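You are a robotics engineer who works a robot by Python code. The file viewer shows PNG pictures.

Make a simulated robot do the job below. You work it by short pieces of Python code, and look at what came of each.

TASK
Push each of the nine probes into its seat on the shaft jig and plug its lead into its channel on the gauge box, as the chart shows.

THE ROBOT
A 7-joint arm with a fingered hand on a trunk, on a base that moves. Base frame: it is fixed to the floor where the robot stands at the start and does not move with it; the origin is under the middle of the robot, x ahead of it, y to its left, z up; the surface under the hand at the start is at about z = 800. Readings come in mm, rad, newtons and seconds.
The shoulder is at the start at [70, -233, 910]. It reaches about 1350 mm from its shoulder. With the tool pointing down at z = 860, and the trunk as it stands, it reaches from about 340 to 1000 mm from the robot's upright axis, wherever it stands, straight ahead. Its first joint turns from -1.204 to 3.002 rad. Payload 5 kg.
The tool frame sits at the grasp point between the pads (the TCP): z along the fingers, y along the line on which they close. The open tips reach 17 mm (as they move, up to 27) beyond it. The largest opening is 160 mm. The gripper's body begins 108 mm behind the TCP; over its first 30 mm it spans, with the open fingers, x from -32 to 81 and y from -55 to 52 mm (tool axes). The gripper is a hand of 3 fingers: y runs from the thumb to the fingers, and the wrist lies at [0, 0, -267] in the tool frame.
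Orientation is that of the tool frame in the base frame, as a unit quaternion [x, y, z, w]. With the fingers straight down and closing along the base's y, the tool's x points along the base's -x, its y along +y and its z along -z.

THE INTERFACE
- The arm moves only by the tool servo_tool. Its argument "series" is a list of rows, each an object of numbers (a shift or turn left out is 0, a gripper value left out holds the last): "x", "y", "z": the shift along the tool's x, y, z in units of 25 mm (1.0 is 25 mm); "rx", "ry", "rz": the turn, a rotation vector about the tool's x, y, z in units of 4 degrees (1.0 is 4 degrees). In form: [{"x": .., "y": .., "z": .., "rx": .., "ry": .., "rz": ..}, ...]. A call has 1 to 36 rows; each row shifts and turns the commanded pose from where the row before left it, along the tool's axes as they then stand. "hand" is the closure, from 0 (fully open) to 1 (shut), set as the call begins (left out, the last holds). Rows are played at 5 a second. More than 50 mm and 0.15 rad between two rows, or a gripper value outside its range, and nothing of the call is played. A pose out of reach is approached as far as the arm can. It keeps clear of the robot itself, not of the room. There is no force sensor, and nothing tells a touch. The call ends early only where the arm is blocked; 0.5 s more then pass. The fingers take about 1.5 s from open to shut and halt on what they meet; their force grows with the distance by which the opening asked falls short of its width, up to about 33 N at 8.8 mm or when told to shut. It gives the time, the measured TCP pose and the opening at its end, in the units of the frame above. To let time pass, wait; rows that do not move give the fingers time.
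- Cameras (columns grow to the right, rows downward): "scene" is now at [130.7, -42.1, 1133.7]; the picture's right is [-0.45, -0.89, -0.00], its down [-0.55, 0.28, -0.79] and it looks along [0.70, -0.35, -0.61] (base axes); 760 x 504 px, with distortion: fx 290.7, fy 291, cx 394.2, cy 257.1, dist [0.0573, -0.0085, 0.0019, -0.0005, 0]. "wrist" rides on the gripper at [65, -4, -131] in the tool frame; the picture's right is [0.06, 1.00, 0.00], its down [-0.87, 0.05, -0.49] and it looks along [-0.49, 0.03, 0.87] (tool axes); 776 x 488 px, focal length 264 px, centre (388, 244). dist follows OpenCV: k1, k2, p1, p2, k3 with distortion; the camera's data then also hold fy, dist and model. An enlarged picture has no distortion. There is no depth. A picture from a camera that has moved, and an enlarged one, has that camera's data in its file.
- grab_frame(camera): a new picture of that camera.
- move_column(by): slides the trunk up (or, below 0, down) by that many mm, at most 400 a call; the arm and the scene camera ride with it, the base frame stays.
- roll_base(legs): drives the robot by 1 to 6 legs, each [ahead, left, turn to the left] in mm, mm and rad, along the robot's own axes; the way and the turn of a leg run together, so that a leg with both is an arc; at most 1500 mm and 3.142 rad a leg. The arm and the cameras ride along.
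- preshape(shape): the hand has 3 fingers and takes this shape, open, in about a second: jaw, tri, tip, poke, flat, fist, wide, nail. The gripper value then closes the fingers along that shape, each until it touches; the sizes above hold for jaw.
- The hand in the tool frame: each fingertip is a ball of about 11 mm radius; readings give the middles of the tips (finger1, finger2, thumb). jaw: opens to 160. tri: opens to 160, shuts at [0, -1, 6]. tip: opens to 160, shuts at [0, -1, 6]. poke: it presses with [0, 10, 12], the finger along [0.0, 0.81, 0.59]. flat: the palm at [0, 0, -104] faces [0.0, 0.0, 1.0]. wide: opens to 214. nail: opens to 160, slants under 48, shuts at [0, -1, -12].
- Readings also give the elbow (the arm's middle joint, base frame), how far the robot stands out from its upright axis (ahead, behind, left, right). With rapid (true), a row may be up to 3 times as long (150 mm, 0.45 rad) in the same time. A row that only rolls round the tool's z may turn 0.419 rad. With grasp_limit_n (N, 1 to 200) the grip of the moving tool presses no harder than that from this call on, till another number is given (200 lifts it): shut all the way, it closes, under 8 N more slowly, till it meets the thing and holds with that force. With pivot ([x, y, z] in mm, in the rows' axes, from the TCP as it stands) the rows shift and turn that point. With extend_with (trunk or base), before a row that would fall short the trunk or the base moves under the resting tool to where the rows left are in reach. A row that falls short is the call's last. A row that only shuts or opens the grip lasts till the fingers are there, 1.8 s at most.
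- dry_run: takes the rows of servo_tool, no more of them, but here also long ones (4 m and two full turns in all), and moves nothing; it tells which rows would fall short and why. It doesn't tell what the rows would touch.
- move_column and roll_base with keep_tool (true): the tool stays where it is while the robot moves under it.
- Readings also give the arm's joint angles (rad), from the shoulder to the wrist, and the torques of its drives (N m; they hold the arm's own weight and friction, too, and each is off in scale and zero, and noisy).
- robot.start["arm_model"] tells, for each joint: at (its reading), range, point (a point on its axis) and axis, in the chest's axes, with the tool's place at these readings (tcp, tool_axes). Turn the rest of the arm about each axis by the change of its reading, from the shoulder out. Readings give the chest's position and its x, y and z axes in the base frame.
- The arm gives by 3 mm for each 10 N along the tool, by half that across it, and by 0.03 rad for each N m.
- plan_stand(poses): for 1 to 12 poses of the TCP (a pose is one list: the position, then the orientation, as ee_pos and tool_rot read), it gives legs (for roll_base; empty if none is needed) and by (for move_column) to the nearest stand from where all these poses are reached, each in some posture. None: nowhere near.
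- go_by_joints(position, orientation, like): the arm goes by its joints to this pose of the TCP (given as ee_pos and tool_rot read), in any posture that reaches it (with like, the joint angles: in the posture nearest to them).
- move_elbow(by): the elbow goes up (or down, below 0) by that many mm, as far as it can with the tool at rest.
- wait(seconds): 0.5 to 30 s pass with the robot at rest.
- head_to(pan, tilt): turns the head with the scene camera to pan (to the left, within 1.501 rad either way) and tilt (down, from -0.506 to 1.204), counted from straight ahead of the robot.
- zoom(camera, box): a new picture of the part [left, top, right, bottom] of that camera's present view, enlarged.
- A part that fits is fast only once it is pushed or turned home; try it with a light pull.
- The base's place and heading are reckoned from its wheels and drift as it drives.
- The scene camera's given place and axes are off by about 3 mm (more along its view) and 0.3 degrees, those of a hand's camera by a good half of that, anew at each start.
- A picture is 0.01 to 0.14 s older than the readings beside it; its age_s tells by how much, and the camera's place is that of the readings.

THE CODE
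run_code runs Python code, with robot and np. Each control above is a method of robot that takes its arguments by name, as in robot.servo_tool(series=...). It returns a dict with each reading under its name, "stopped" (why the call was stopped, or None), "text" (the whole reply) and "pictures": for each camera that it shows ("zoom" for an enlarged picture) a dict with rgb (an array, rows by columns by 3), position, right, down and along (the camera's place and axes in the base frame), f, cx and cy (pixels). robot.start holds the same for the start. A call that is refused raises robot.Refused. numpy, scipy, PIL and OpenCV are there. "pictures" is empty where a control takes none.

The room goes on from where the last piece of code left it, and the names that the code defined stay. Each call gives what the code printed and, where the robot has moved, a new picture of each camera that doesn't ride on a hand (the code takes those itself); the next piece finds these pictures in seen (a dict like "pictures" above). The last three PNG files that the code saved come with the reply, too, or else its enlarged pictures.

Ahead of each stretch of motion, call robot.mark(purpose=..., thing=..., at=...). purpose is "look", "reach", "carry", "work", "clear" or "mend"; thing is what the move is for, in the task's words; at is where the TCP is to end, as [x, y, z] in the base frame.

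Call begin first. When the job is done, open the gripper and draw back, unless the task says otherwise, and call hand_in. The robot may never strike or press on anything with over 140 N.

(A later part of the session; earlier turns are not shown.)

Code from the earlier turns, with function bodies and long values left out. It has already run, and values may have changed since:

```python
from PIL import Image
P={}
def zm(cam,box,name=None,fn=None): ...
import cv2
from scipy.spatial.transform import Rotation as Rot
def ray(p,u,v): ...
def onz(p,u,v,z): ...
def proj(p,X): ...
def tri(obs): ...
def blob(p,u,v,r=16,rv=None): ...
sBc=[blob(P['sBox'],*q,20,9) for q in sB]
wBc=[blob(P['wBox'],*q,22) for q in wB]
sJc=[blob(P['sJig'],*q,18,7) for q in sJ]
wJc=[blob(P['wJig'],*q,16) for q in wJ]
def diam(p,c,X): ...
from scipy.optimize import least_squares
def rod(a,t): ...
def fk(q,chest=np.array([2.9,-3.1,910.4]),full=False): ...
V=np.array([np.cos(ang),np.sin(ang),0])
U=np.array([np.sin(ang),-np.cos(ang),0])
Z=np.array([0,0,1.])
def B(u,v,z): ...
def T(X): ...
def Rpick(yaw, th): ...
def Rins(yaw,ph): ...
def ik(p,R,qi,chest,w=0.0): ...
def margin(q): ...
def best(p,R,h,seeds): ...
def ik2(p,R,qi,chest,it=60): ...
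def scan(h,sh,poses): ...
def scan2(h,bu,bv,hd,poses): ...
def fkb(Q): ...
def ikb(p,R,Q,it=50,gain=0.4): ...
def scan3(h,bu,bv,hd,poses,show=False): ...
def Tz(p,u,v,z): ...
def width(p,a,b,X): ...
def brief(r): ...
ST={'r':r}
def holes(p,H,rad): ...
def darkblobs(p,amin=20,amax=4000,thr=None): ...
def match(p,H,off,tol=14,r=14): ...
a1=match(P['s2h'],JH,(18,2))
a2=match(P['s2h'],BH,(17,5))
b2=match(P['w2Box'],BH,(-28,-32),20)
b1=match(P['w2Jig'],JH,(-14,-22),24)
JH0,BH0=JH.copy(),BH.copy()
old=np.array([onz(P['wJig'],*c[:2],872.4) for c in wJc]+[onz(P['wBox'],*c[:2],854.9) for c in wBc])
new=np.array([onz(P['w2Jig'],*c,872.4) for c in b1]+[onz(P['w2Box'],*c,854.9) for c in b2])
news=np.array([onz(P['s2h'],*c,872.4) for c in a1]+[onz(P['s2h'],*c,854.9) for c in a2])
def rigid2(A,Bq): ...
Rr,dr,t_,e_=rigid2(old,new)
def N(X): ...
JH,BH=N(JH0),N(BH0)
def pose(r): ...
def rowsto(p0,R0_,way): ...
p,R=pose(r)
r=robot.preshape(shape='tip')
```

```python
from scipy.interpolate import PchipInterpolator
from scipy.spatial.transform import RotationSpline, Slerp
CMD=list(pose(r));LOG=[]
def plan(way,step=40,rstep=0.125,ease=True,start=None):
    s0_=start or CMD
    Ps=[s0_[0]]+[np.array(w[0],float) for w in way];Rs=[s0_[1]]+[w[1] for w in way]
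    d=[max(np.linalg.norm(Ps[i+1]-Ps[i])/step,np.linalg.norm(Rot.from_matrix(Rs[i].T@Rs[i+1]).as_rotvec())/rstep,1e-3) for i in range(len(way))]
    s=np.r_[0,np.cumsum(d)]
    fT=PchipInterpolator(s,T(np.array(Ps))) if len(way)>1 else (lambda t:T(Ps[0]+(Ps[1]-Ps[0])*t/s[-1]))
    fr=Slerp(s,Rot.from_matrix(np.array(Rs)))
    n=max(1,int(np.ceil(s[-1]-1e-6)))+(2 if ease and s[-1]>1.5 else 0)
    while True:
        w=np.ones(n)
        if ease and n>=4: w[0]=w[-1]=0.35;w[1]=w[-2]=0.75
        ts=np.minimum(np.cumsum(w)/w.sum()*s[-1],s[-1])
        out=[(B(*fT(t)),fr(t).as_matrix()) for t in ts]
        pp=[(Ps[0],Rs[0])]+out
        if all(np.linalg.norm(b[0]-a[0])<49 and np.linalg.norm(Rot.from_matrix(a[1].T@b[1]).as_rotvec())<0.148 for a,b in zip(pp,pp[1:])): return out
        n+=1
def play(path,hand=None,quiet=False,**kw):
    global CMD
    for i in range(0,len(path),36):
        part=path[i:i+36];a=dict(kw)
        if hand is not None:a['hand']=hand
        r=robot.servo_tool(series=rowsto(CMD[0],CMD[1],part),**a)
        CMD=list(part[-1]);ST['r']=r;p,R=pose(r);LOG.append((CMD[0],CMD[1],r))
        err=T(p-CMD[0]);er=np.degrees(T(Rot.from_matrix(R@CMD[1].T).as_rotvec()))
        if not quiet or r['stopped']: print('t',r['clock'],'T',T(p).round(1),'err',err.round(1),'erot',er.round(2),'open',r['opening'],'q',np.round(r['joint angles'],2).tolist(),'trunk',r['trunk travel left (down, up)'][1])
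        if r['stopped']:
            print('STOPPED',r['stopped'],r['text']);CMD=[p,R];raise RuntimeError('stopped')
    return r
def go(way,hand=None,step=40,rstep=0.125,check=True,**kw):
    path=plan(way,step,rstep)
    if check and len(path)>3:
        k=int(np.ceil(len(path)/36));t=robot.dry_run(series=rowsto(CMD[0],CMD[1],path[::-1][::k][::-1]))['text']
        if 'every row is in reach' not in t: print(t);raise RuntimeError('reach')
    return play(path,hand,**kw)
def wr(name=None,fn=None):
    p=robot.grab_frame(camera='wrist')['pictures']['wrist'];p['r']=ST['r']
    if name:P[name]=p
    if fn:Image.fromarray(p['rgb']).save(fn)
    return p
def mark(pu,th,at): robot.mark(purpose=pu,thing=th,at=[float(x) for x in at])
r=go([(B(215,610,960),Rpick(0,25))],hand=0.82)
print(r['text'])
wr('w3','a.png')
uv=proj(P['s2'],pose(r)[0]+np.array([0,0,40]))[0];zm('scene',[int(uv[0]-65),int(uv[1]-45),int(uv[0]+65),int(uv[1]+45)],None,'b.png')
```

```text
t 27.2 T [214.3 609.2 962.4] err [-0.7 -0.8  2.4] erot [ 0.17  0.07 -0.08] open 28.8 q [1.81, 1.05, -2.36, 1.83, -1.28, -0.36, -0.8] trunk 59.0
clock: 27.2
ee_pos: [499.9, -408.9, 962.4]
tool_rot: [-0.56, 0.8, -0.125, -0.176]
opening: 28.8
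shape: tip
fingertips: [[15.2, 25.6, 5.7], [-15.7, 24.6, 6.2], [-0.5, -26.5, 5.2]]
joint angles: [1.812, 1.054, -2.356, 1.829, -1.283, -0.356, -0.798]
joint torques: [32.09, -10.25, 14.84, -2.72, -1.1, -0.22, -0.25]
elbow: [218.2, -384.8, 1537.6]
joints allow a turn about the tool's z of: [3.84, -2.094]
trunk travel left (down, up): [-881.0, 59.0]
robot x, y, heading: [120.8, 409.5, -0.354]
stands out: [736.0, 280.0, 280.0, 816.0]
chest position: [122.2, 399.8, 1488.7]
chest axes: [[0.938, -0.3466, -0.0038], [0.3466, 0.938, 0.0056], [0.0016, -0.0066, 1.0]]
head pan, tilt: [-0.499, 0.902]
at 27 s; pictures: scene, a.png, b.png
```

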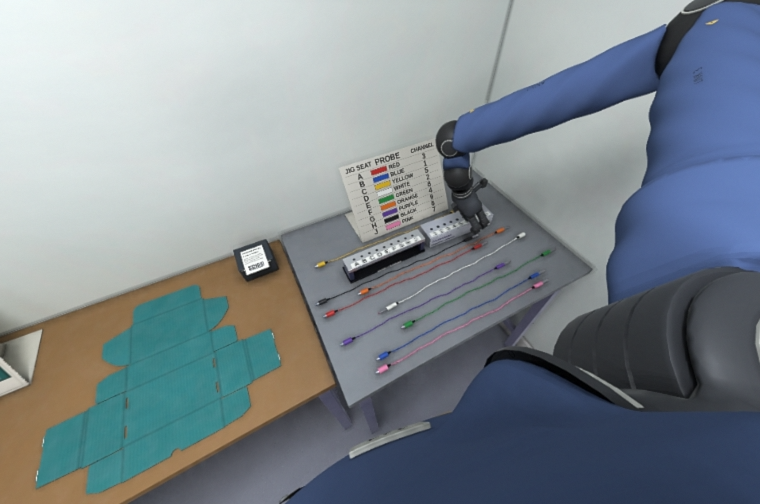

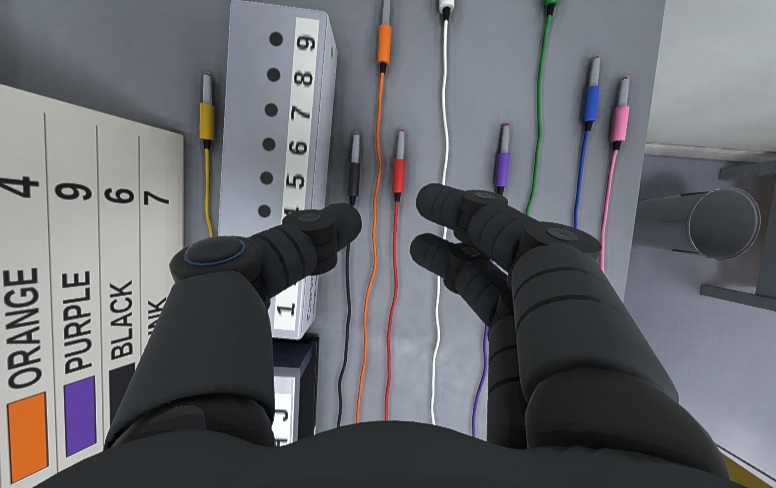

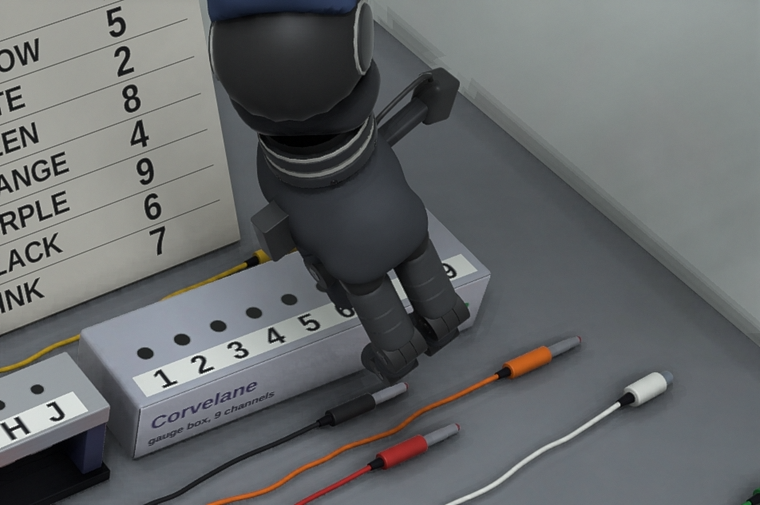

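```python
def intool(p):
    pt,Rt=pose(p['r']);q=dict(p)
    q['position']=Rt.T@(np.array(p['position'])-pt)
    for k in('right','down','along'):q[k]=Rt.T@np.array(p[k])
    return q
wt=intool(P['w3']);print({k:wt[k].round(4).tolist() for k in('position','right','down','along')})
def onx(p,u,v,x):
    o,d=ray(p,u,v);return o+d*(x-o[0])/d[0]
for nm,q,x in(('th distal',(309,217),12),('th mid',(214,252),15),('f1 distal',(484,196),27),('f1 mid',(557,235),29)): print(nm,onx(wt,*q,x),onx(wt,*q,x+3))
print(proj(wt,np.array(r['fingertips'])))
def wz(box,name=None,fn=None):
    p=zm('wrist',[int(round(b)) for b in box],name,fn);p['r']=ST['r'];return p
wz([160,150,620,340],'w3f','a.png')
wz([315,110,450,220],'w3p','b.png')
wz([170,15,370,235],'w3b','c.png')
```

```text
{'position': [63.6091, -3.6283, -129.7697], 'right': [0.0614, 0.9982, 0.0009], 'down': [-0.8697, 0.0539, -0.4907], 'along': [-0.4898, 0.0293, 0.8713]}
th distal [ 12.   -37.55 -16.31] [ 15.   -35.58 -22.91]
th mid [ 15.   -58.47 -55.05] [ 18.   -55.09 -59.66]
f1 distal [ 27.    41.77 -15.91] [ 30.    38.05 -25.24]
f1 mid [ 29.    51.29 -56.67] [ 32.    46.53 -63.  ]
[[436.64 201.88]
 [427.03 250.3 ]
 [340.67 223.21]]
at 27 s; pictures: a.png, b.png, c.png
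```

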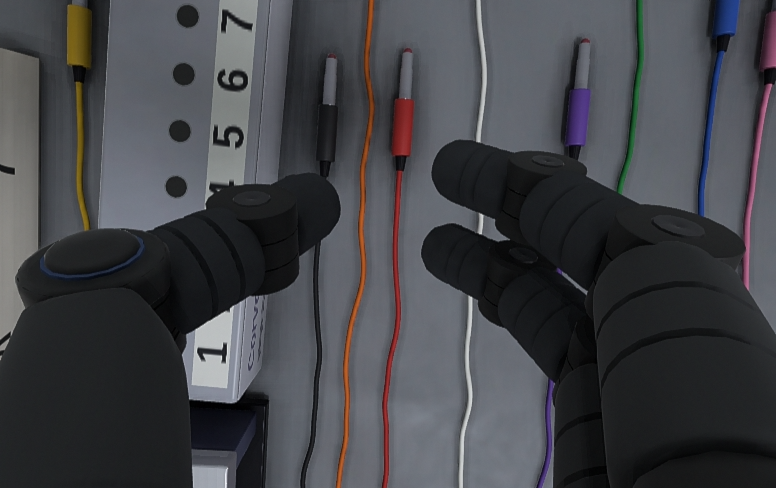

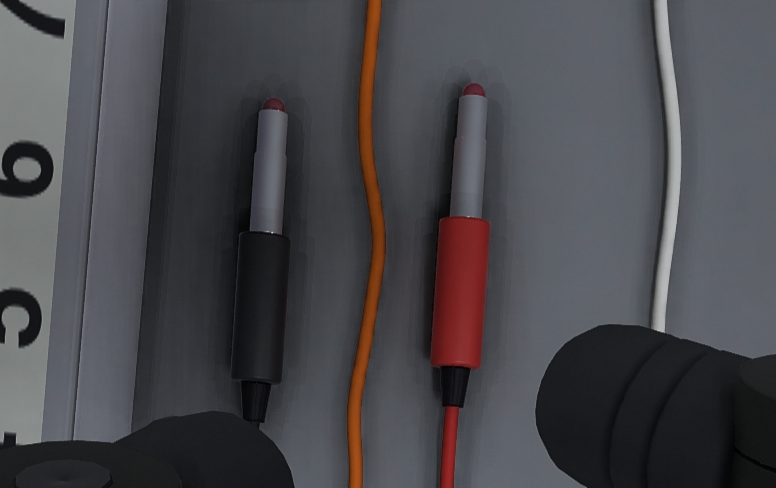

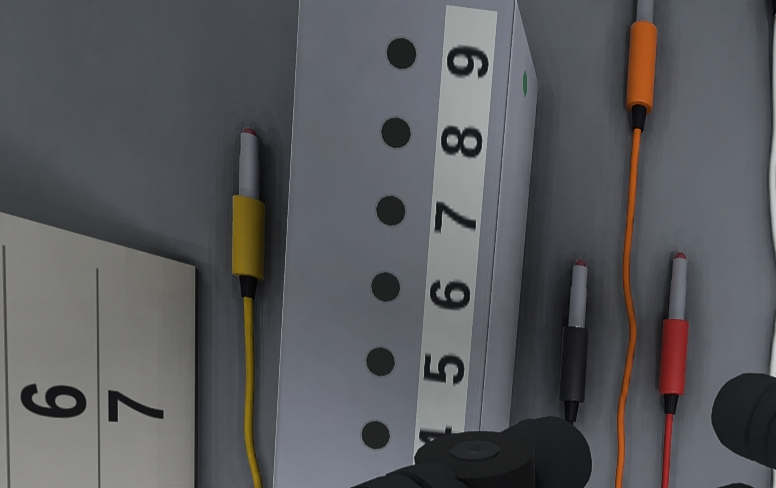

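```python
g=robot.grab_frame(camera='wrist');print(g['text']);print(g.keys())
p=g['pictures']['wrist'];print(p['position'],P['w3']['position'],P['w3b']['position'])
if 'ee_pos' in g:
    p['r']=g;wt=intool(p);print({k:wt[k].round(4).tolist() for k in('position','right','down','along')})
for k,rr in (('w0',robot.start),):
    q=dict(P[k]);q['r']=rr;wt=intool(q);print({k:wt[k].round(4).tolist() for k in('position','right','down','along')})
c3=match(P['w3b'],BH,(0,0),25);print(c3,proj(P['w3b'],BH))
for i in range(3,9):
    X,e=tri([(P['w3b'],*c3[i]),(P['w2Box'],*b2[i])]);print(T(X),e)
```

```text
taken
dict_keys(['stopped', 'text', 'taken', 'pictures'])
[ 501.9 -412.8 1106.9] [ 501.9 -412.8 1106.9] [ 501.9 -412.8 1106.9]
{'position': [63.9307, -4.7518, -130.1062], 'right': [0.0606, 0.9982, -0.0006], 'down': [-0.8695, 0.0525, -0.4913], 'along': [-0.4903, 0.0301, 0.8711]}
[[   nan    nan]
 [   nan    nan]
 [   nan    nan]
 [375.18 434.52]
 [380.04 361.19]
 [385.17 286.54]
 [390.28 210.24]
 [395.46 132.34]
 [400.97  53.05]] [[366.23 636.62]
 [370.91 568.35]
 [375.73 498.81]
 [380.68 427.92]
 [385.52 355.68]
 [390.68 282.07]
 [395.88 207.03]
 [401.04 130.34]
 [406.55  52.49]]
[222.64 719.81 863.32] [0.2, 0.2]
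[252.28 718.27 863.63] [0.2, 0.2]
[281.85 716.73 863.82] [0.2, 0.2]
[311.41 715.19 864.06] [0.2, 0.2]
[340.89 713.63 864.44] [0.2, 0.2]
[370.39 712.09 864.57] [0.2, 0.2]
at 27 s; pictures: none, as the robot has not moved
```

```python
def cam(p): return np.array(p['position'],float),np.stack([p['right'],p['down'],p['along']],1)
def corr(p,m,n=None):
    o,C=cam(p);o=o+C@m[:3];C=C@Rot.from_rotvec(m[3:6]).as_matrix()
    if n is not None: o=o+n[:3];C=Rot.from_rotvec(n[3:6]).as_matrix()@C
    q=dict(p);q.update(position=o,right=C[:,0],down=C[:,1],along=C[:,2]);q['f']=p['f']*(1+m[6]);return q
OBS=[] # (view id, cam kind, picture, old frame?, kind, idx array, uv)
def addobs(vid,kind,p,old,what,uv):
    uv=np.array(uv,float)[:,:2];ok=~np.isnan(uv[:,0])
    if ok.sum(): OBS.append((vid,kind,{k:v for k,v in p.items() if k!='rgb'},old,what,np.where(ok)[0],uv[ok]))
addobs('s0','s',P['sJig'],True,'J',sJc);addobs('s0','s',P['sBox'],True,'B',sBc)
addobs('w0','w',P['wJig'],True,'J',wJc);addobs('w0','w',P['wBox'],True,'B',wBc)
addobs('s2','s',P['s2h'],False,'J',a1);addobs('s2','s',P['s2h'],False,'B',a2)
addobs('w2','w',P['w2Jig'],False,'J',b1);addobs('w2','w',P['w2Box'],False,'B',b2)
addobs('w3','w',P['w3b'],False,'B',c3)
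def rowpts(g,sp): return B(g[0],g[1],g[2])+np.outer((np.arange(9)-4)*sp,np.cos(g[3])*U+np.sin(g[3])*V)
CAL={}
def ba(verbose=True):
    global JH,BH
    vids=sorted({o[0] for o in OBS});nv=len(vids)
    def unpack(x): return x[0:7],x[7:14],x[14:17],x[17:21],x[21:25],x[25],x[26:].reshape(nv,6)
    def f(x):
        mw,ms,on,gj,gb,sp,nz=unpack(x);res=[]
        H={'J':rowpts(gj,sp),'B':rowpts(gb,sp)};Ro=rod(Z,on[2])
        for vid,kind,p,old,what,idx,uv in OBS:
            X=H[what][idx]
            if old: X=(X-np.r_[on[:2],0])@Ro
            res.append(((proj(corr(p,mw if kind=='w' else ms,nz[vids.index(vid)]),X)-uv)/0.5).ravel())
        res+= [mw/np.array([1.5,1.5,2,.003,.003,.003,.002]),ms/np.array([2.5,2.5,4,.005,.005,.005,.002]),(nz/np.array([.5,.5,.5,.0015,.0015,.0015])).ravel()]
        return np.concatenate(res)
    x0=np.r_[np.zeros(14),-7,-1,-0.012,-80,721,876,-0.011,254,719,859,-0.05,30,np.zeros(6*nv)]
    s=least_squares(f,x0,x_scale='jac',loss='soft_l1');mw,ms,on,gj,gb,sp,nz=unpack(s.x)
    sd=np.sqrt(np.diag(np.linalg.inv(s.jac.T@s.jac)))
    CAL.update(mw=mw,ms=ms,on=on,gj=gj,gb=gb,sp=sp,nz=dict(zip(vids,nz)));JH,BH=rowpts(gj,sp),rowpts(gb,sp)
    if verbose:
        print('cost',round(s.cost,1),len(s.fun),'mw',mw[:3],np.degrees(mw[3:6]),mw[6].round(4),'ms',ms[:3],np.degrees(ms[3:6]),ms[6].round(4))
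        print('jig',gj,sd[17:20],'box',gb,sd[21:24],'sp',round(sp,3),sd[25].round(3),'sd mw',sd[:3])
ba()
def cw(p,vid=None): return corr(p,CAL['mw'],CAL['nz'].get(vid))
def cs(p,vid=None): return corr(p,CAL['ms'],CAL['nz'].get(vid))
def N(X): return np.array(X)@rod(Z,CAL['on'][2]).T+np.r_[CAL['on'][:2],0]
print(T(N(tri([(cs(P['sB'],'s0'),598,330),(cw(P['wL'],'w0'),176,79)])[0])),T(N(tri([(cs(P['sB'],'s0'),407,350),(cw(P['wL'],'w0'),319,147)])[0])))
print(T(N(tri([(cs(P['sB'],'s0'),200,261),(cw(P['wL'],'w0'),396,395)])[0])))
for a,b in (((481,99),(255,421)),((342,21),(274,104))): X,e=tri([(cw(P['w2Box'],'w2'),*a),(cw(P['w3p'],'w3'),*b)]);print(T(X),e)
print(tri([(cw(P['w2Box'],'w2'),212,316),(cw(P['w3b'],'w3'),249,132)]))
```

```text
cost 2.4 200 mw [ 0.82 -0.11  1.11] [-0.03 -0.05  0.06] 0.0001 ms [ 0.83 -2.42  0.7 ] [ 0.18 -0.09  0.05] 0.0003
jig [-79.37 720.31 878.16  -0.01] [0.88 1.1  2.22] box [252.76 718.67 860.29  -0.05] [0.87 0.98 2.23] sp 29.95 0.077 sd mw [0.99 1.04 1.94]
[-127.48  529.18  806.06] [-206.45  525.56  806.97]
[-321.22  603.78  807.15]
[235.91 646.08 808.92] [0.3, 0.3]
[323.95 645.59 773.43] [2.9, 2.9]
(array([ 634.02, -618.48,  806.  ]), [0.1, 0.1])
at 27 s; pictures: none, as the robot has not moved
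```

```python
from scipy.ndimage import map_coordinates, gaussian_filter
pc=cw(P['w3p'],'w3')
for nm,q in (('tip',(475,84)),('steel',(474,96)),('step',(470,140)),('front',(465,217)),('rear',(457,367)),('boot',(452,406))): print(nm,Tz(pc,*q,806.5))
DIM={'P':dict(r=6.5,L=38.0,secs=[(-37,-1.5,6.5,6.5),(2,18,4.0,4.0),(21,28,3.6,3.6),(-47,-40,2.7,3.5)],rings=[(-0.4,6.3,1),(-37.6,6.3,-1),(29.3,3.6,1)],ball=(29.3,2.9),tip=32.2,
               solid=[(-38,0,6.5),(0,19.5,4),(19.5,29.3,3.6),(-48,-38,3.0)]),
     'G':dict(r=8.0,L=30.0,secs=[(-28,-2,8.0,8.0),(1.5,7.5,5.25,5.25),(-41,-32,2.7,3.9)],rings=[(-0.6,7.7,1),(-29.4,7.7,-1),(9.3,5.0,1)],ball=None,tip=10.0,
               solid=[(-30,0,8),(0,9.5,5.25),(-42,-30,3.2)])}
def handcaps(r):
    f1,f2,th=[np.array(x,float) for x in r['fingertips']];caps=[]
    for t,sg,x in((f1,1,15),(f2,1,-15),(th,-1,0)):
        d=np.array([x,t[1]+sg*13,-18]);m=np.array([x,sg*((52 if sg>0 else 57)+(abs(t[1])-25.5)*0.4),-56]);b=np.array([x,sg*35,-110])
        caps+=[(t,d,11.5),(d,d,15),(d,m,13),(m,m,19),(m,b,17)]
    return caps
def occluded(o,X,caps,mg=0.8):
    occ=np.zeros(len(X),bool);D=X-o;L=np.linalg.norm(D,axis=1);D=D/L[:,None]
    for a,b,r_ in caps:
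        for t in np.linspace(0,1,max(1,int(np.linalg.norm(b-a)/4)+1)):
            c=a+(b-a)*t-o;s=D@c;occ|=((c@c-s*s)<(r_+mg)**2)&(s<L+2)
    return occ
def worldcaps(r):
    pt,Rt=pose(r);return [(pt+Rt@a,pt+Rt@b,q) for a,b,q in handcaps(r)]
def samples(kind,o,X0,a):
    D=DIM[kind];pts=[];nrm=[]
    w=(o-X0)-((o-X0)@a)*a;dist=np.linalg.norm(w);w/=dist;t=np.cross(a,w);so=(o-X0)@a
    for s0_,s1_,r0,r1 in D['secs']:
        n=max(3,int((s1_-s0_)/1.2))
        for s,r_ in zip(np.linspace(s0_,s1_,n),np.linspace(r0,r1,n)):
            c=r_/dist
            for sg in(1,-1):
                nn=c*w+sg*np.sqrt(1-c*c)*t;pts.append((s,r_,np.arctan2(sg*np.sqrt(1-c*c),c)));nrm.append(0)
    for s,r_,sg in D['rings']:
        facing=(so-s)*sg>0
        for an in np.radians(np.linspace(-60,60,11)):
            pts.append((s,r_,an+(np.pi if facing else 0)));nrm.append(sg)
    return np.array(pts),np.array(nrm)
def p3(pts,o,X0,a):
    w=(o-X0)-((o-X0)@a)*a;w/=np.linalg.norm(w);t=np.cross(a,w)
    rad=np.outer(np.cos(pts[:,2]),w)+np.outer(np.sin(pts[:,2]),t)
    return X0+np.outer(pts[:,0],a)+rad*pts[:,1:2],rad,np.cross(a,rad)
def selfocc(kind,o,X,X0,a):
    occ=np.zeros(len(X),bool);D=o-X;D/=np.linalg.norm(D,axis=1)[:,None]
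    for t in np.arange(1.0,70,1.0):
        Y=X+D*t-X0;s=Y@a;rr=np.linalg.norm(Y-np.outer(s,a),axis=1)
        for s0_,s1_,r_ in DIM[kind]['solid']: occ|=(s>s0_+0.5)&(s<s1_-0.5)&(rr<r_-0.6)
    return occ
def fitobj(views,kind,X0,a,prior,draw=None,rng_=(4,2.5,1.5,0.9,0.7),zmin=None):
    # views: list of (corrected picture, capsules); X0: centre of body's front face; a: axis to the tip
    X0=np.array(X0,float);a=np.array(a,float)/np.linalg.norm(a)
    ims=[gaussian_filter(np.sqrt(p['rgb'].astype(float)+4)*16,(1.0,1.0,0)) for p,c in views]
    for rg in rng_:
        M=[]
        for (p,caps),im in zip(views,ims):
            o=np.array(p['position']);pts,nr=samples(kind,o,X0,a);X,rad,tan=p3(pts,o,X0,a)
            uv=proj(p,X);tg=proj(p,X+np.where(nr[:,None]==0,a,tan)*0.2)-uv;tg/=np.linalg.norm(tg,axis=1)[:,None];n2=np.c_[-tg[:,1],tg[:,0]]
            sc=p['f']/((X0-o)@p['along']);h,w_=im.shape[:2]
            ok=~selfocc(kind,o,X,X0,a)&(uv[:,0]>5)&(uv[:,0]<w_-5)&(uv[:,1]>5)&(uv[:,1]<h-5)
            if caps: ok&=~occluded(o,X,caps)
            if zmin is not None: ok&=X[:,2]>zmin
            ts=np.arange(-rg*sc-1,rg*sc+1.01,0.5);Q=uv[:,None]+n2[:,None]*ts[None,:,None]
            val=np.stack([map_coordinates(im[...,c],[Q[...,1],Q[...,0]],order=1,mode='nearest') for c in range(3)],-1)
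            g=np.gradient(val,axis=1);gm=g.mean(-1,keepdims=True);g=np.sqrt(4*((g-gm)**2).sum(-1)+3*gm[...,0]**2)
            gw=g*np.exp(-0.5*(ts/(rg*sc*0.8))**2);i=gw.argmax(1);ii=np.arange(len(i));st=g[ii,i];ok&=(st>1.0)&(i>0)&(i<len(ts)-1)
            i=np.clip(i,1,len(ts)-2);y0,y1,y2=g[ii,i-1],g[ii,i],g[ii,i+1];off=np.clip(0.5*(y0-y2)/np.minimum(y0-2*y1+y2,-1e-6),-1,1)
            tgt=uv+n2*(ts[i]+off*0.5)[:,None];M.append((p,o,pts[ok],n2[ok],tgt[ok],sc,np.clip(st[ok]/5,0.3,1)))
        b1_=np.cross(a,[0.3,0.2,0.9] if abs(a[2])<0.8 else [1,0,0]);b1_/=np.linalg.norm(b1_);b2_=np.cross(a,b1_)
        def un(x): aa=a+b1_*x[3]/30+b2_*x[4]/30;return X0+x[:3],aa/np.linalg.norm(aa)
        def f(x):
            Xn,an=un(x);res=[((proj(p,p3(pts,o,Xn,an)[0])-tgt)*n2).sum(1)/sc/0.25*wt_ for p,o,pts,n2,tgt,sc,wt_ in M if len(pts)]
            pr=np.repeat(np.atleast_1d(prior(Xn,an))/3,9)
            return np.concatenate(res+[pr])
        s=least_squares(f,np.zeros(5),loss='cauchy',f_scale=max(1,rg));X0,a=un(s.x)
    n=sum(len(m[2]) for m in M);q=np.mean(np.abs(s.fun[:n])<1.2)
    if draw:
        outs=[]
        for (p,caps),m in zip(views,M):
            im=p['rgb'].copy();o=np.array(p['position']);uv=proj(p,p3(m[2],o,X0,a)[0])
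            for u_,v_ in uv: cv2.circle(im,(int(round(u_*8)),int(round(v_*8))),8,(0,255,255),-1,cv2.LINE_AA,3)
            outs.append(im)
        H=max(i.shape[0] for i in outs);Image.fromarray(np.hstack([np.pad(i,((0,H-i.shape[0]),(0,0),(0,0))) for i in outs])).save(draw)
    return X0,a,(n,round(float(q),2))
ZT=800.0
def lying(kind,sz=0.2): return lambda X,a:np.array([(X[2]-ZT-DIM[kind]['r'])/sz,a[2]/0.005])
X0=onz(pc,465,217,806.5);a=X0-onz(pc,457,367,806.5)
X0,a,q=fitobj([(pc,worldcaps(ST['r']))],'P',X0,a,lying('P'),'a.png');print(T(X0),T(a).round(3),q)
RED=(X0,a)
```

```text
tip [321.93 595.19 806.5 ]
steel [319.03 595.27 806.5 ]
step [308.34 595.66 806.5 ]
front [289.52 595.84 806.5 ]
rear [252.34 595.75 806.5 ]
boot [242.51 596.47 806.5 ]
[288.81 595.88 806.44] [ 1.   -0.01  0.01] (132, 0.93)
at 27 s; pictures: a.png
```

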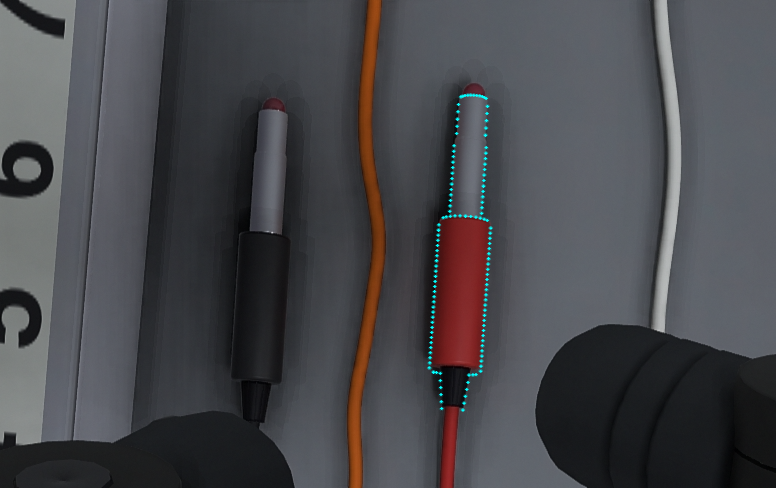

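```python
X=onz(pc,461,290,806.2);print(width(pc,(435,290),(486,293),X),width(pc,(452,180),(486,182),onz(pc,469,180,806.2)),width(pc,(458,115),(487,117),onz(pc,473,115,806.2)))
DIM['P']=dict(r=6.1,L=36.0,secs=[(-34.5,-1.5,6.1,6.1),(2,18,4.0,4.0),(21.5,28.5,3.5,3.5),(-45,-38,2.4,3.3)],rings=[(-0.3,5.9,1),(-35.6,5.9,-1),(29.8,3.5,1)],ball=(29.8,2.9),tip=33.0,
               solid=[(-36,0,6.1),(0,19.5,4),(19.5,29.8,3.5),(-46,-36,2.8)])
X0,a,q=fitobj([(pc,worldcaps(ST['r']))],'P',*RED,lying('P'));print(T(X0),T(a).round(3),q);RED=(X0,a)
PC=np.array([-7.5,-0.5,5.6])
def beta(kind): return np.arcsin(15/(2*(DIM[kind]['r']+11)))
def toolpose(c,RG,kind):
    R=RG@rod(Z,-beta(kind));return c-R@PC,R
def yawof(a): t=T(a);return np.degrees(np.arctan2(t[1],t[0]))
def handfor(kind,gap):
    b=beta(kind);yg=(2*(DIM[kind]['r']+11+gap)-15*np.sin(b))/np.cos(b);return 1-(yg-22.3)/160
def grasp(kind,X0,a,s,th,dz=0,back=0):
    c=X0-a*s;c[2]=ZT+11+1.0+dz;return toolpose(c-a*back,Rpick(yawof(a),th),kind)
print(handfor('P',3.5),handfor('G',3.5),np.degrees(beta('P')))
tp=grasp('P',*RED,29,53);mark('reach','red probe',tp[0])
r=go([grasp('P',*RED,29,53,dz=35,back=8)],hand=handfor('P',3.5))
print(r['fingertips'],r['joint torques'])
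p=wr('w4','a.png');uv=proj(cw(p),RED[0])[0];wz([uv[0]-95,uv[1]-45,uv[0]+95,uv[1]+75],'w4z','b.png')
def sz(X,half=65,name=None,fn=None):
    uv=proj(cs(P['s2']),X)[0];return zm('scene',[int(uv[0]-half),int(uv[1]-half*0.66),int(uv[0]+half),int(uv[1]+half*0.66)],name,fn)
sz(pose(r)[0],63,None,'c.png')
```

```text
12.869800643967626 8.520255578066926 7.242951378007779
[288.66 595.82 806.12] [ 1.   -0.01 -0.  ] (132, 0.76)
0.8985989830383007 0.8735446162695581 26.014365999636585
t 29.2 T [249.3 598.1 857.9] err [-2.1 -1.   1.9] erot [-0.35  0.04  0.1 ] open 16.0 q [1.53, 0.7, -2.52, 1.61, -1.43, -0.57, -0.84] trunk 59.0
[[14.9, 18.2, 5.6], [-16.0, 18.5, 6.0], [0.3, -19.9, 5.6]] [39.53, 0.76, 7.63, -2.89, -2.74, -0.41, -0.25]
at 29 s; pictures: scene, a.png, b.png, c.png
```

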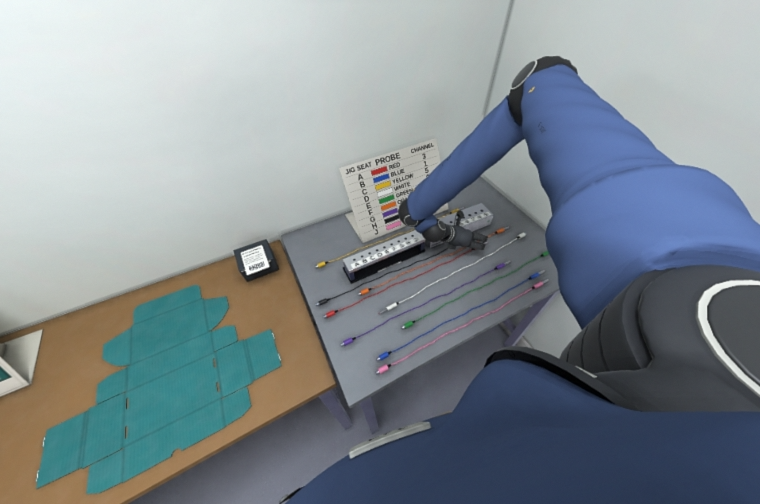

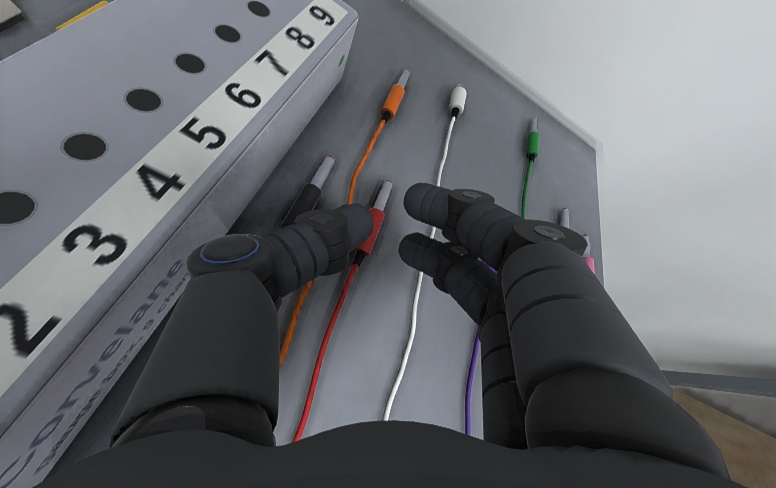

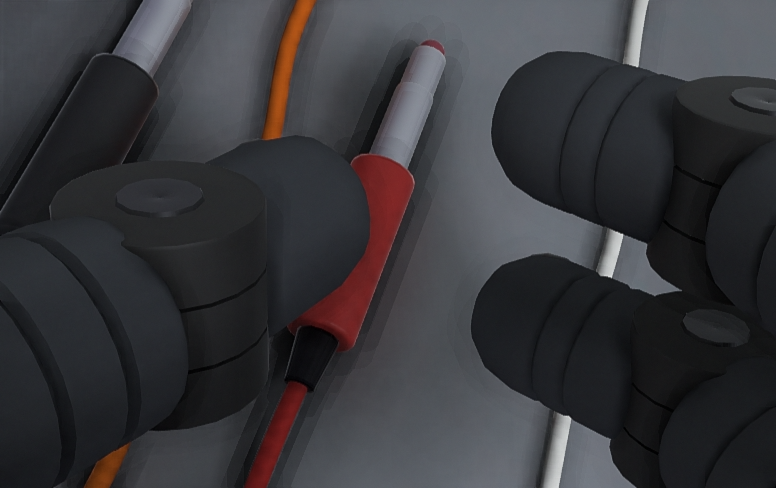

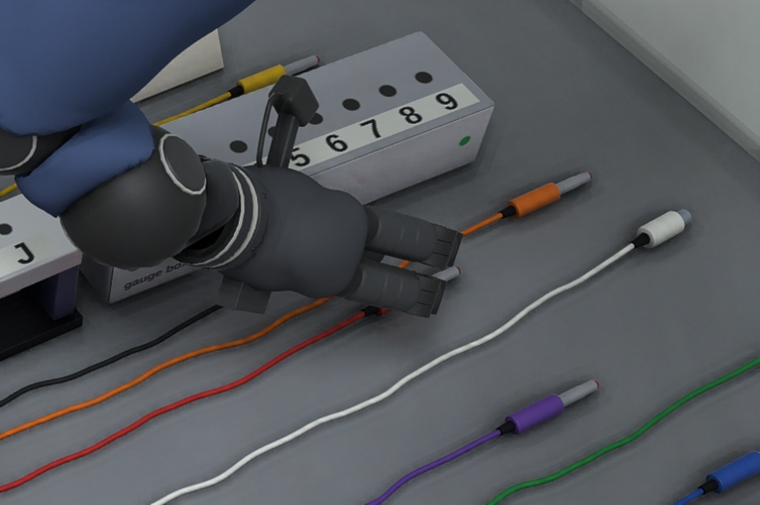

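```python
def holefit(p,X,rad,caps=None):
    # fit the dark disc's edge; returns the pixel of the disc's centre
    im=gaussian_filter(cv2.cvtColor(p['rgb'],cv2.COLOR_RGB2GRAY).astype(float),0.8);h,w_=im.shape
    an=np.linspace(0,2*np.pi,48,endpoint=False);D=np.c_[np.cos(an),np.sin(an),0*an];X=X.copy();o=np.array(p['position'])
    uv=proj(p,X)[0]
    if not(8<uv[0]<w_-8 and 8<uv[1]<h-8) or (X-o)@p['along']<20: return None
    for rg in(3.5,1.5,0.8):
        ts=np.arange(-rg,rg+.01,0.05);Q=X+D[:,None]*(rad+ts)[None,:,None];uv=proj(p,Q.reshape(-1,3)).reshape(48,-1,2)
        val=map_coordinates(im,[uv[...,1],uv[...,0]],order=1,mode='nearest');g=np.gradient(gaussian_filter(val,(0,2)),axis=1);i=g.argmax(1)
        ok=(i>0)&(i<len(ts)-1)&(uv[...,0].min(1)>1)&(uv[...,0].max(1)<w_-2)&(uv[...,1].min(1)>1)&(uv[...,1].max(1)<h-2)
        if caps: ok&=~occluded(o,X+D*rad,caps)
        if ok.sum()<30: return None
        E=Q[np.arange(48),i][ok,:2]
        s=least_squares(lambda x:np.linalg.norm(E-x[:2],axis=1)-x[2],[X[0],X[1],rad],loss='cauchy',f_scale=0.2);X[:2]=s.x[:2]
    if np.median(np.abs(s.fun))>0.12 or abs(s.x[2]-rad)>0.5 or np.mean(np.abs(s.fun)<0.25)<0.8: return None
    return proj(p,X)[0],X,s.x[2]
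def addholes(vid,p,kind='w',use=('J','B'),caps=None,skip=()):
    pc=cw(p) if kind=='w' else cs(p)
    for what,H,rad in(('J',JH,4.6),('B',BH,5.8)):
        if what not in use: continue
        uv=np.full((9,2),np.nan);txt=[]
        for i in range(9):
            if (what,i) in skip: continue
            o=holefit(pc,H[i],rad,caps)
            if o: uv[i]=o[0];txt.append((i,T(o[1]-H[i])[:2].round(1).tolist(),round(float(o[2]),2)))
        if txt: print(what,txt);addobs(vid,kind,p,False,what,uv)
p=wz([0,0,290,240],'w4b');addholes('w4',p)
ba()
for r_,L_ in((6.3,36),(6.5,36),(6.5,37),(6.7,36.5)):
    DIM['P']=dict(r=r_,L=L_,secs=[(-L_+1.5,-1.5,r_,r_),(2,18,4.1,4.1),(21.5,28.5,3.55,3.55),(-L_-9,-L_-2,2.4,3.3)],rings=[(-0.4,r_-.3,1),(-L_+.4,r_-.3,-1),(29.8,3.5,1)],ball=(29.8,2.9),tip=33.0,solid=[(-L_,0,r_),(0,19.5,4),(19.5,29.8,3.5),(-L_-10,-L_,2.8)])
    X0,a,q=fitobj([(cw(P['w3p'],'w3'),worldcaps(P['w3p']['r'])),(cw(P['w4z'],'w4'),worldcaps(ST['r']))],'P',*RED,lying('P',5),'a.png' if L_==36 and r_==6.5 else None);print(r_,L_,T(X0),T(a).round(3),q)
```

```text
B [(3, [0.1, 1.1], 5.76), (4, [0.3, 1.4], 5.77), (5, [0.5, 1.5], 5.76), (6, [0.7, 1.8], 5.76), (7, [1.1, 2.1], 5.76)]
cost 5.8 216 mw [ 0.6  -0.46  0.69] [-0.17 -0.08  0.02] 0.001 ms [ 1.11 -3.06  1.47] [ 0.19 -0.11  0.03] 0.0004
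jig [-79.24 720.91 878.48  -0.01] [0.84 1.04 1.53] box [252.7  719.56 860.59  -0.05] [0.79 0.91 1.52] sp 29.932 0.058 sd mw [0.96 0.88 1.38]
6.3 36 [288.24 596.93 807.72] [ 1.   -0.01 -0.01] (235, 0.91)
6.5 36 [288.44 596.91 807.1 ] [ 1.   -0.01 -0.  ] (235, 0.92)
6.5 37 [288.6  596.88 806.91] [ 1.   -0.01 -0.  ] (236, 0.89)
6.7 36.5 [288.63 596.91 806.73] [ 1.   -0.01 -0.  ] (231, 0.77)
at 29 s; pictures: a.png
```

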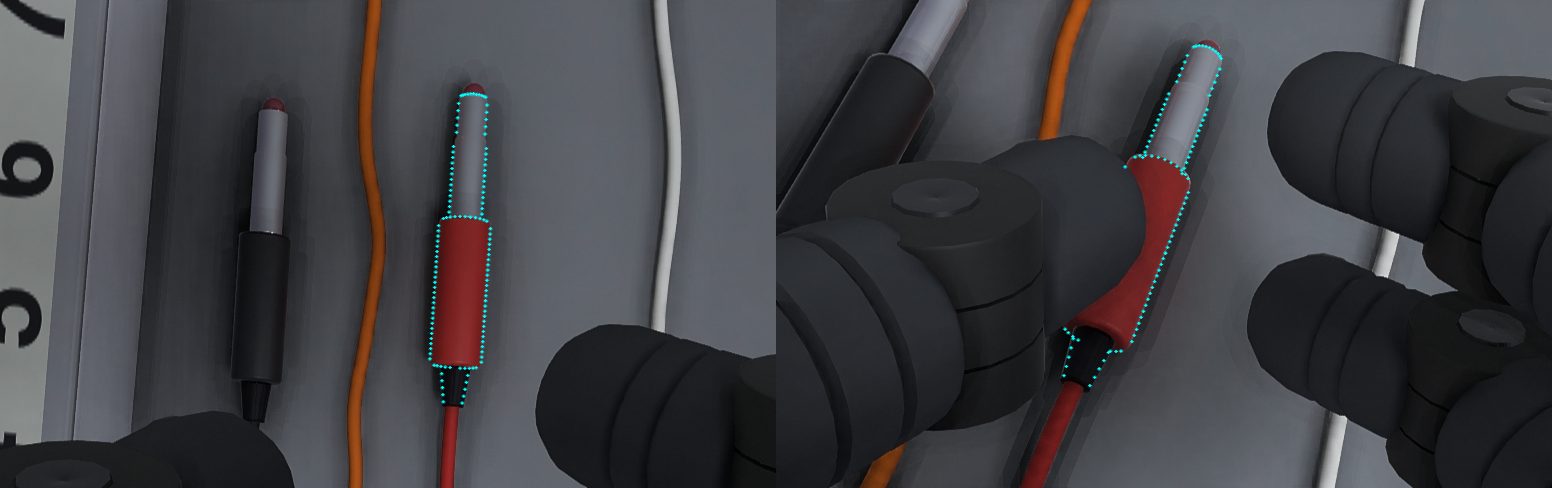

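```python
r_,L_=6.5,36
DIM['P']=dict(r=r_,L=L_,secs=[(-L_+1.5,-1.5,r_,r_),(2,18,4.1,4.1),(21.5,28.5,3.55,3.55),(-L_-9,-L_-2,2.4,3.3)],rings=[(-0.4,r_-.3,1),(-L_+.4,r_-.3,-1),(29.8,3.5,1)],ball=(29.8,2.9),tip=33.0,solid=[(-L_,0,r_),(0,19.5,4),(19.5,29.8,3.5),(-L_-10,-L_,2.8)])
RED=fitobj([(cw(P['w3p'],'w3'),worldcaps(P['w3p']['r'])),(cw(P['w4z'],'w4'),worldcaps(ST['r']))],'P',*RED,lying('P',5))[:2]
ZT=800.5
def bias():
    p,R=pose(ST['r']);return p-CMD[0],R@CMD[1].T
def comp(tp,b=None):
    d,E=b or bias();return tp[0]-d,E.T@tp[1]
def pinch(r=None):
    p,R=pose(r or ST['r']);return p+R@PC
r=go([comp(grasp('P',*RED,28,53,dz=3))],step=14)
print(T(pinch()),T(RED[0]-28*RED[1]),r['joint torques'],r['fingertips'])
wz([300,150,490,290],'w5z','a.png')
```

```text
t 30.6 T [262.4 600.8 824.6] err [ 0.1 -0.2  2.1] erot [-0.09  0.05 -0.01] open 16.0 q [1.48, 0.69, -2.52, 1.54, -1.38, -0.58, -0.86] trunk 59.0
[262.6  598.05 815.63] [260.44 597.21 807.2 ] [39.28, 1.29, 6.73, -3.14, -2.31, -0.37, -0.32] [[14.9, 18.2, 5.6], [-16.0, 18.5, 6.0], [0.3, -19.9, 5.6]]
at 31 s; pictures: scene, a.png
```

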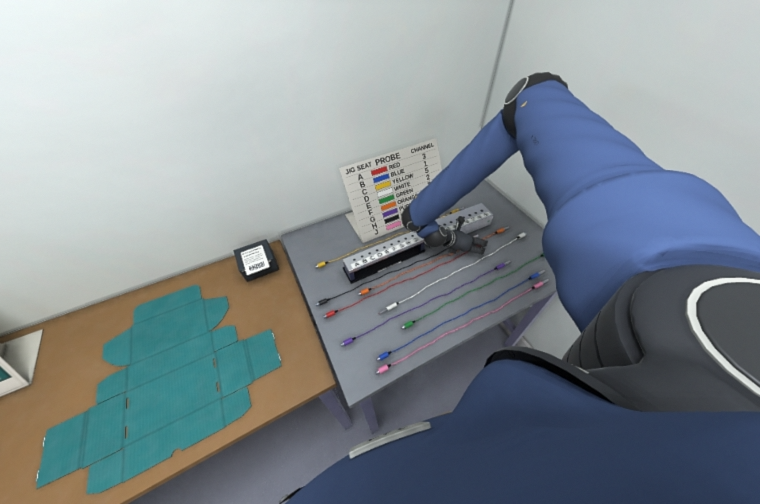

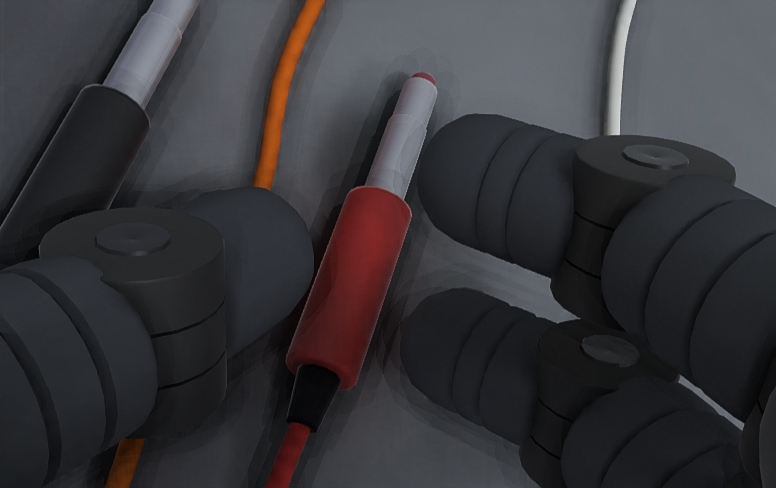

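```python
def overlay_balls(p,r,fn,rad=(11,11,12)):
    im=p['rgb'].copy();pt,Rt=pose(r);o=np.array(p['position'])
    for t,q in zip(r['fingertips'],rad):
        c=pt+Rt@np.array(t);d=(c-o)/np.linalg.norm(c-o);e1=np.cross(d,Z);e1/=np.linalg.norm(e1);e2=np.cross(d,e1)
        for u_,v_ in proj(p,np.array([c+q*(np.cos(a)*e1+np.sin(a)*e2) for a in np.linspace(0,6.28,60)])): cv2.circle(im,(int(u_*8),int(v_*8)),8,(0,255,255),-1,cv2.LINE_AA,3)
    im=np.clip((im/255.)**0.6*255,0,255).astype(np.uint8);Image.fromarray(im).save(fn)
overlay_balls(cw(P['w5z']),ST['r'],'a.png')
X0,a,q=fitobj([(cw(P['w5z']),worldcaps(ST['r']))],'P',*RED,lying('P',0.5));print(T(X0),T(a).round(3),q)
pt,Rt=pose(ST['r']);print([T(pt+Rt@np.array(t)) for t in ST['r']['fingertips']])
```

```text
[288.01 597.93 807.11] [ 1.   -0.01 -0.  ] (117, 0.91)
[array([279.51, 590.44, 838.16]), array([262.93, 577.24, 815.67]), array([262.11, 618.94, 814.72])]
at 31 s; pictures: a.png
```

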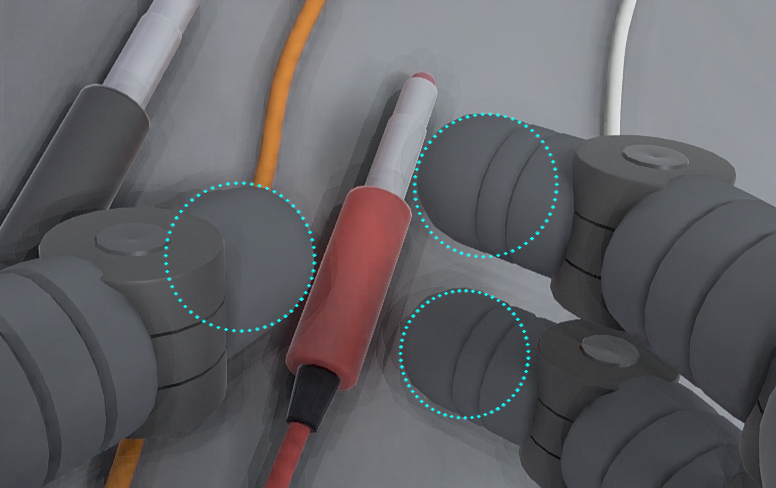

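```python
RED=(X0,a)
def shift(d,n=1,hand=None,**kw):
    p0,R=CMD;return play([(p0+d*(i+1)/n,R) for i in range(n)],hand,**kw)
tgt=RED[0]-28*RED[1];tgt[2]=812.6;tgt=tgt-V*1.0
r=shift(tgt-pinch(),2);print(T(pinch()),r['joint torques'])
r=shift(np.zeros(3),1,hand=1.0);print(T(pinch()),r['joint torques'],r['fingertips'])
wz([300,150,490,290],'w6z','a.png')
```

```text
t 31.3 T [260.2 601.1 823.7] err [0.5 0.9 4.2] erot [ 0.04 -0.03 -0.03] open 17.0 q [1.47, 0.68, -2.52, 1.54, -1.38, -0.58, -0.86] trunk 59.0
[260.49 598.37 814.73] [34.69, -0.84, 7.05, -0.55, -0.48, 0.73, -0.33]
t 32.7 T [259.9 600.  823. ] err [ 0.2 -0.2  3.5] erot [-0.27 -0.04  0.  ] open 2.0 q [1.47, 0.68, -2.52, 1.54, -1.38, -0.58, -0.86] trunk 59.0
[260.14 597.24 814.04] [37.24, 0.83, 7.02, -2.58, -1.84, -0.09, -0.31] [[15.1, 6.0, 6.6], [-15.1, 14.6, 5.6], [0.1, -12.5, 3.3]]
at 33 s; pictures: scene, a.png
```

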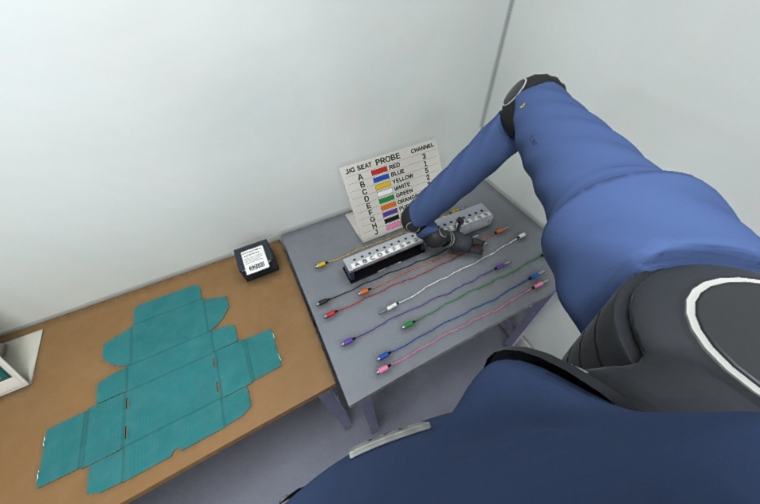

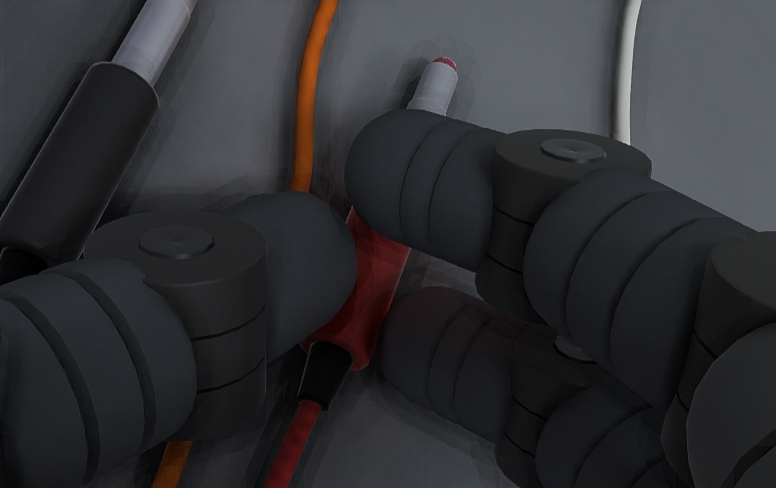

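```python
mark('carry','red probe',JH[0]+Z*30)
r=play([(CMD[0]+Z*h,CMD[1]) for h in (4,12,25,40)]);print(r['fingertips'],r['joint torques'])
wz([300,150,490,290],'w7z','a.png');sz(pose(r)[0],63,'s7','b.png')
```

```text
t 34.0 T [260.7 598.5 863.6] err [ 1.  -1.7  4.1] erot [-0.05  0.14  0.01] open 0.1 q [1.54, 0.71, -2.54, 1.62, -1.42, -0.57, -0.84] trunk 59.0
[[15.6, 2.6, 3.9], [-15.2, 3.7, 3.1], [-0.2, -4.2, 1.3]] [38.89, -0.9, 7.97, -3.38, -2.7, -0.34, -0.16]
at 34 s; pictures: scene, a.png, b.png
```

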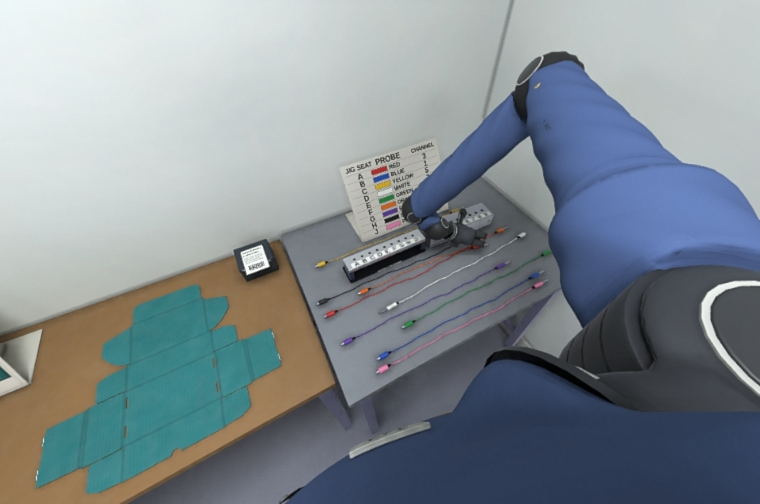

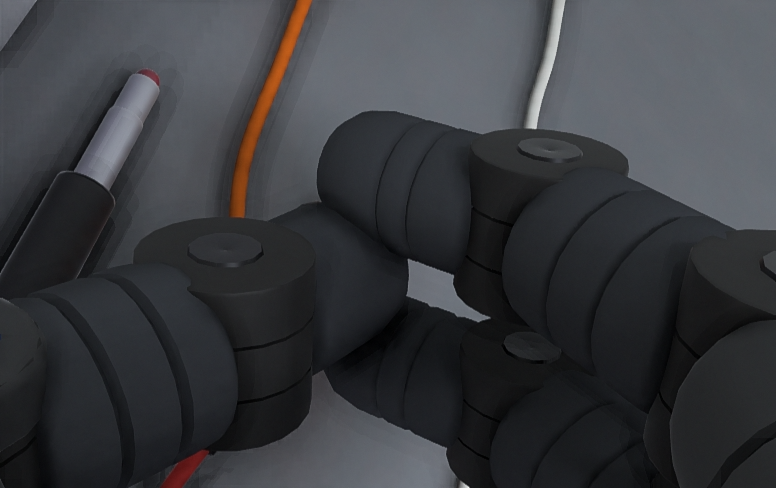

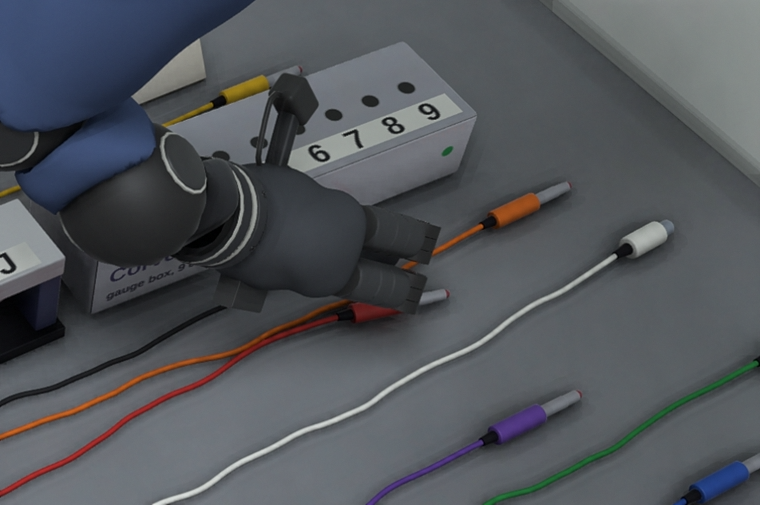

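```python
mark('mend','red probe',pose(ST['r'])[0]-Z*40)
r=shift(np.zeros(3),1,hand=0.885);print(r['fingertips'],r['joint torques'])
wz([280,130,490,300],'w8z','a.png');sz(pose(r)[0]-Z*40,63,'s8','b.png');wr('w8','c.png')
```

```text
t 35.0 T [260.4 598.9 863.1] err [ 0.7 -1.3  3.6] erot [-0.26  0.09  0.09] open 18.1 q [1.54, 0.71, -2.54, 1.61, -1.42, -0.57, -0.84] trunk 59.0
[[14.7, 19.8, 6.0], [-15.1, 19.2, 5.5], [0.4, -21.6, 5.2]] [39.37, -0.94, 7.04, -2.55, -2.72, -0.42, -0.24]
at 35 s; pictures: scene, a.png, b.png, c.png
```

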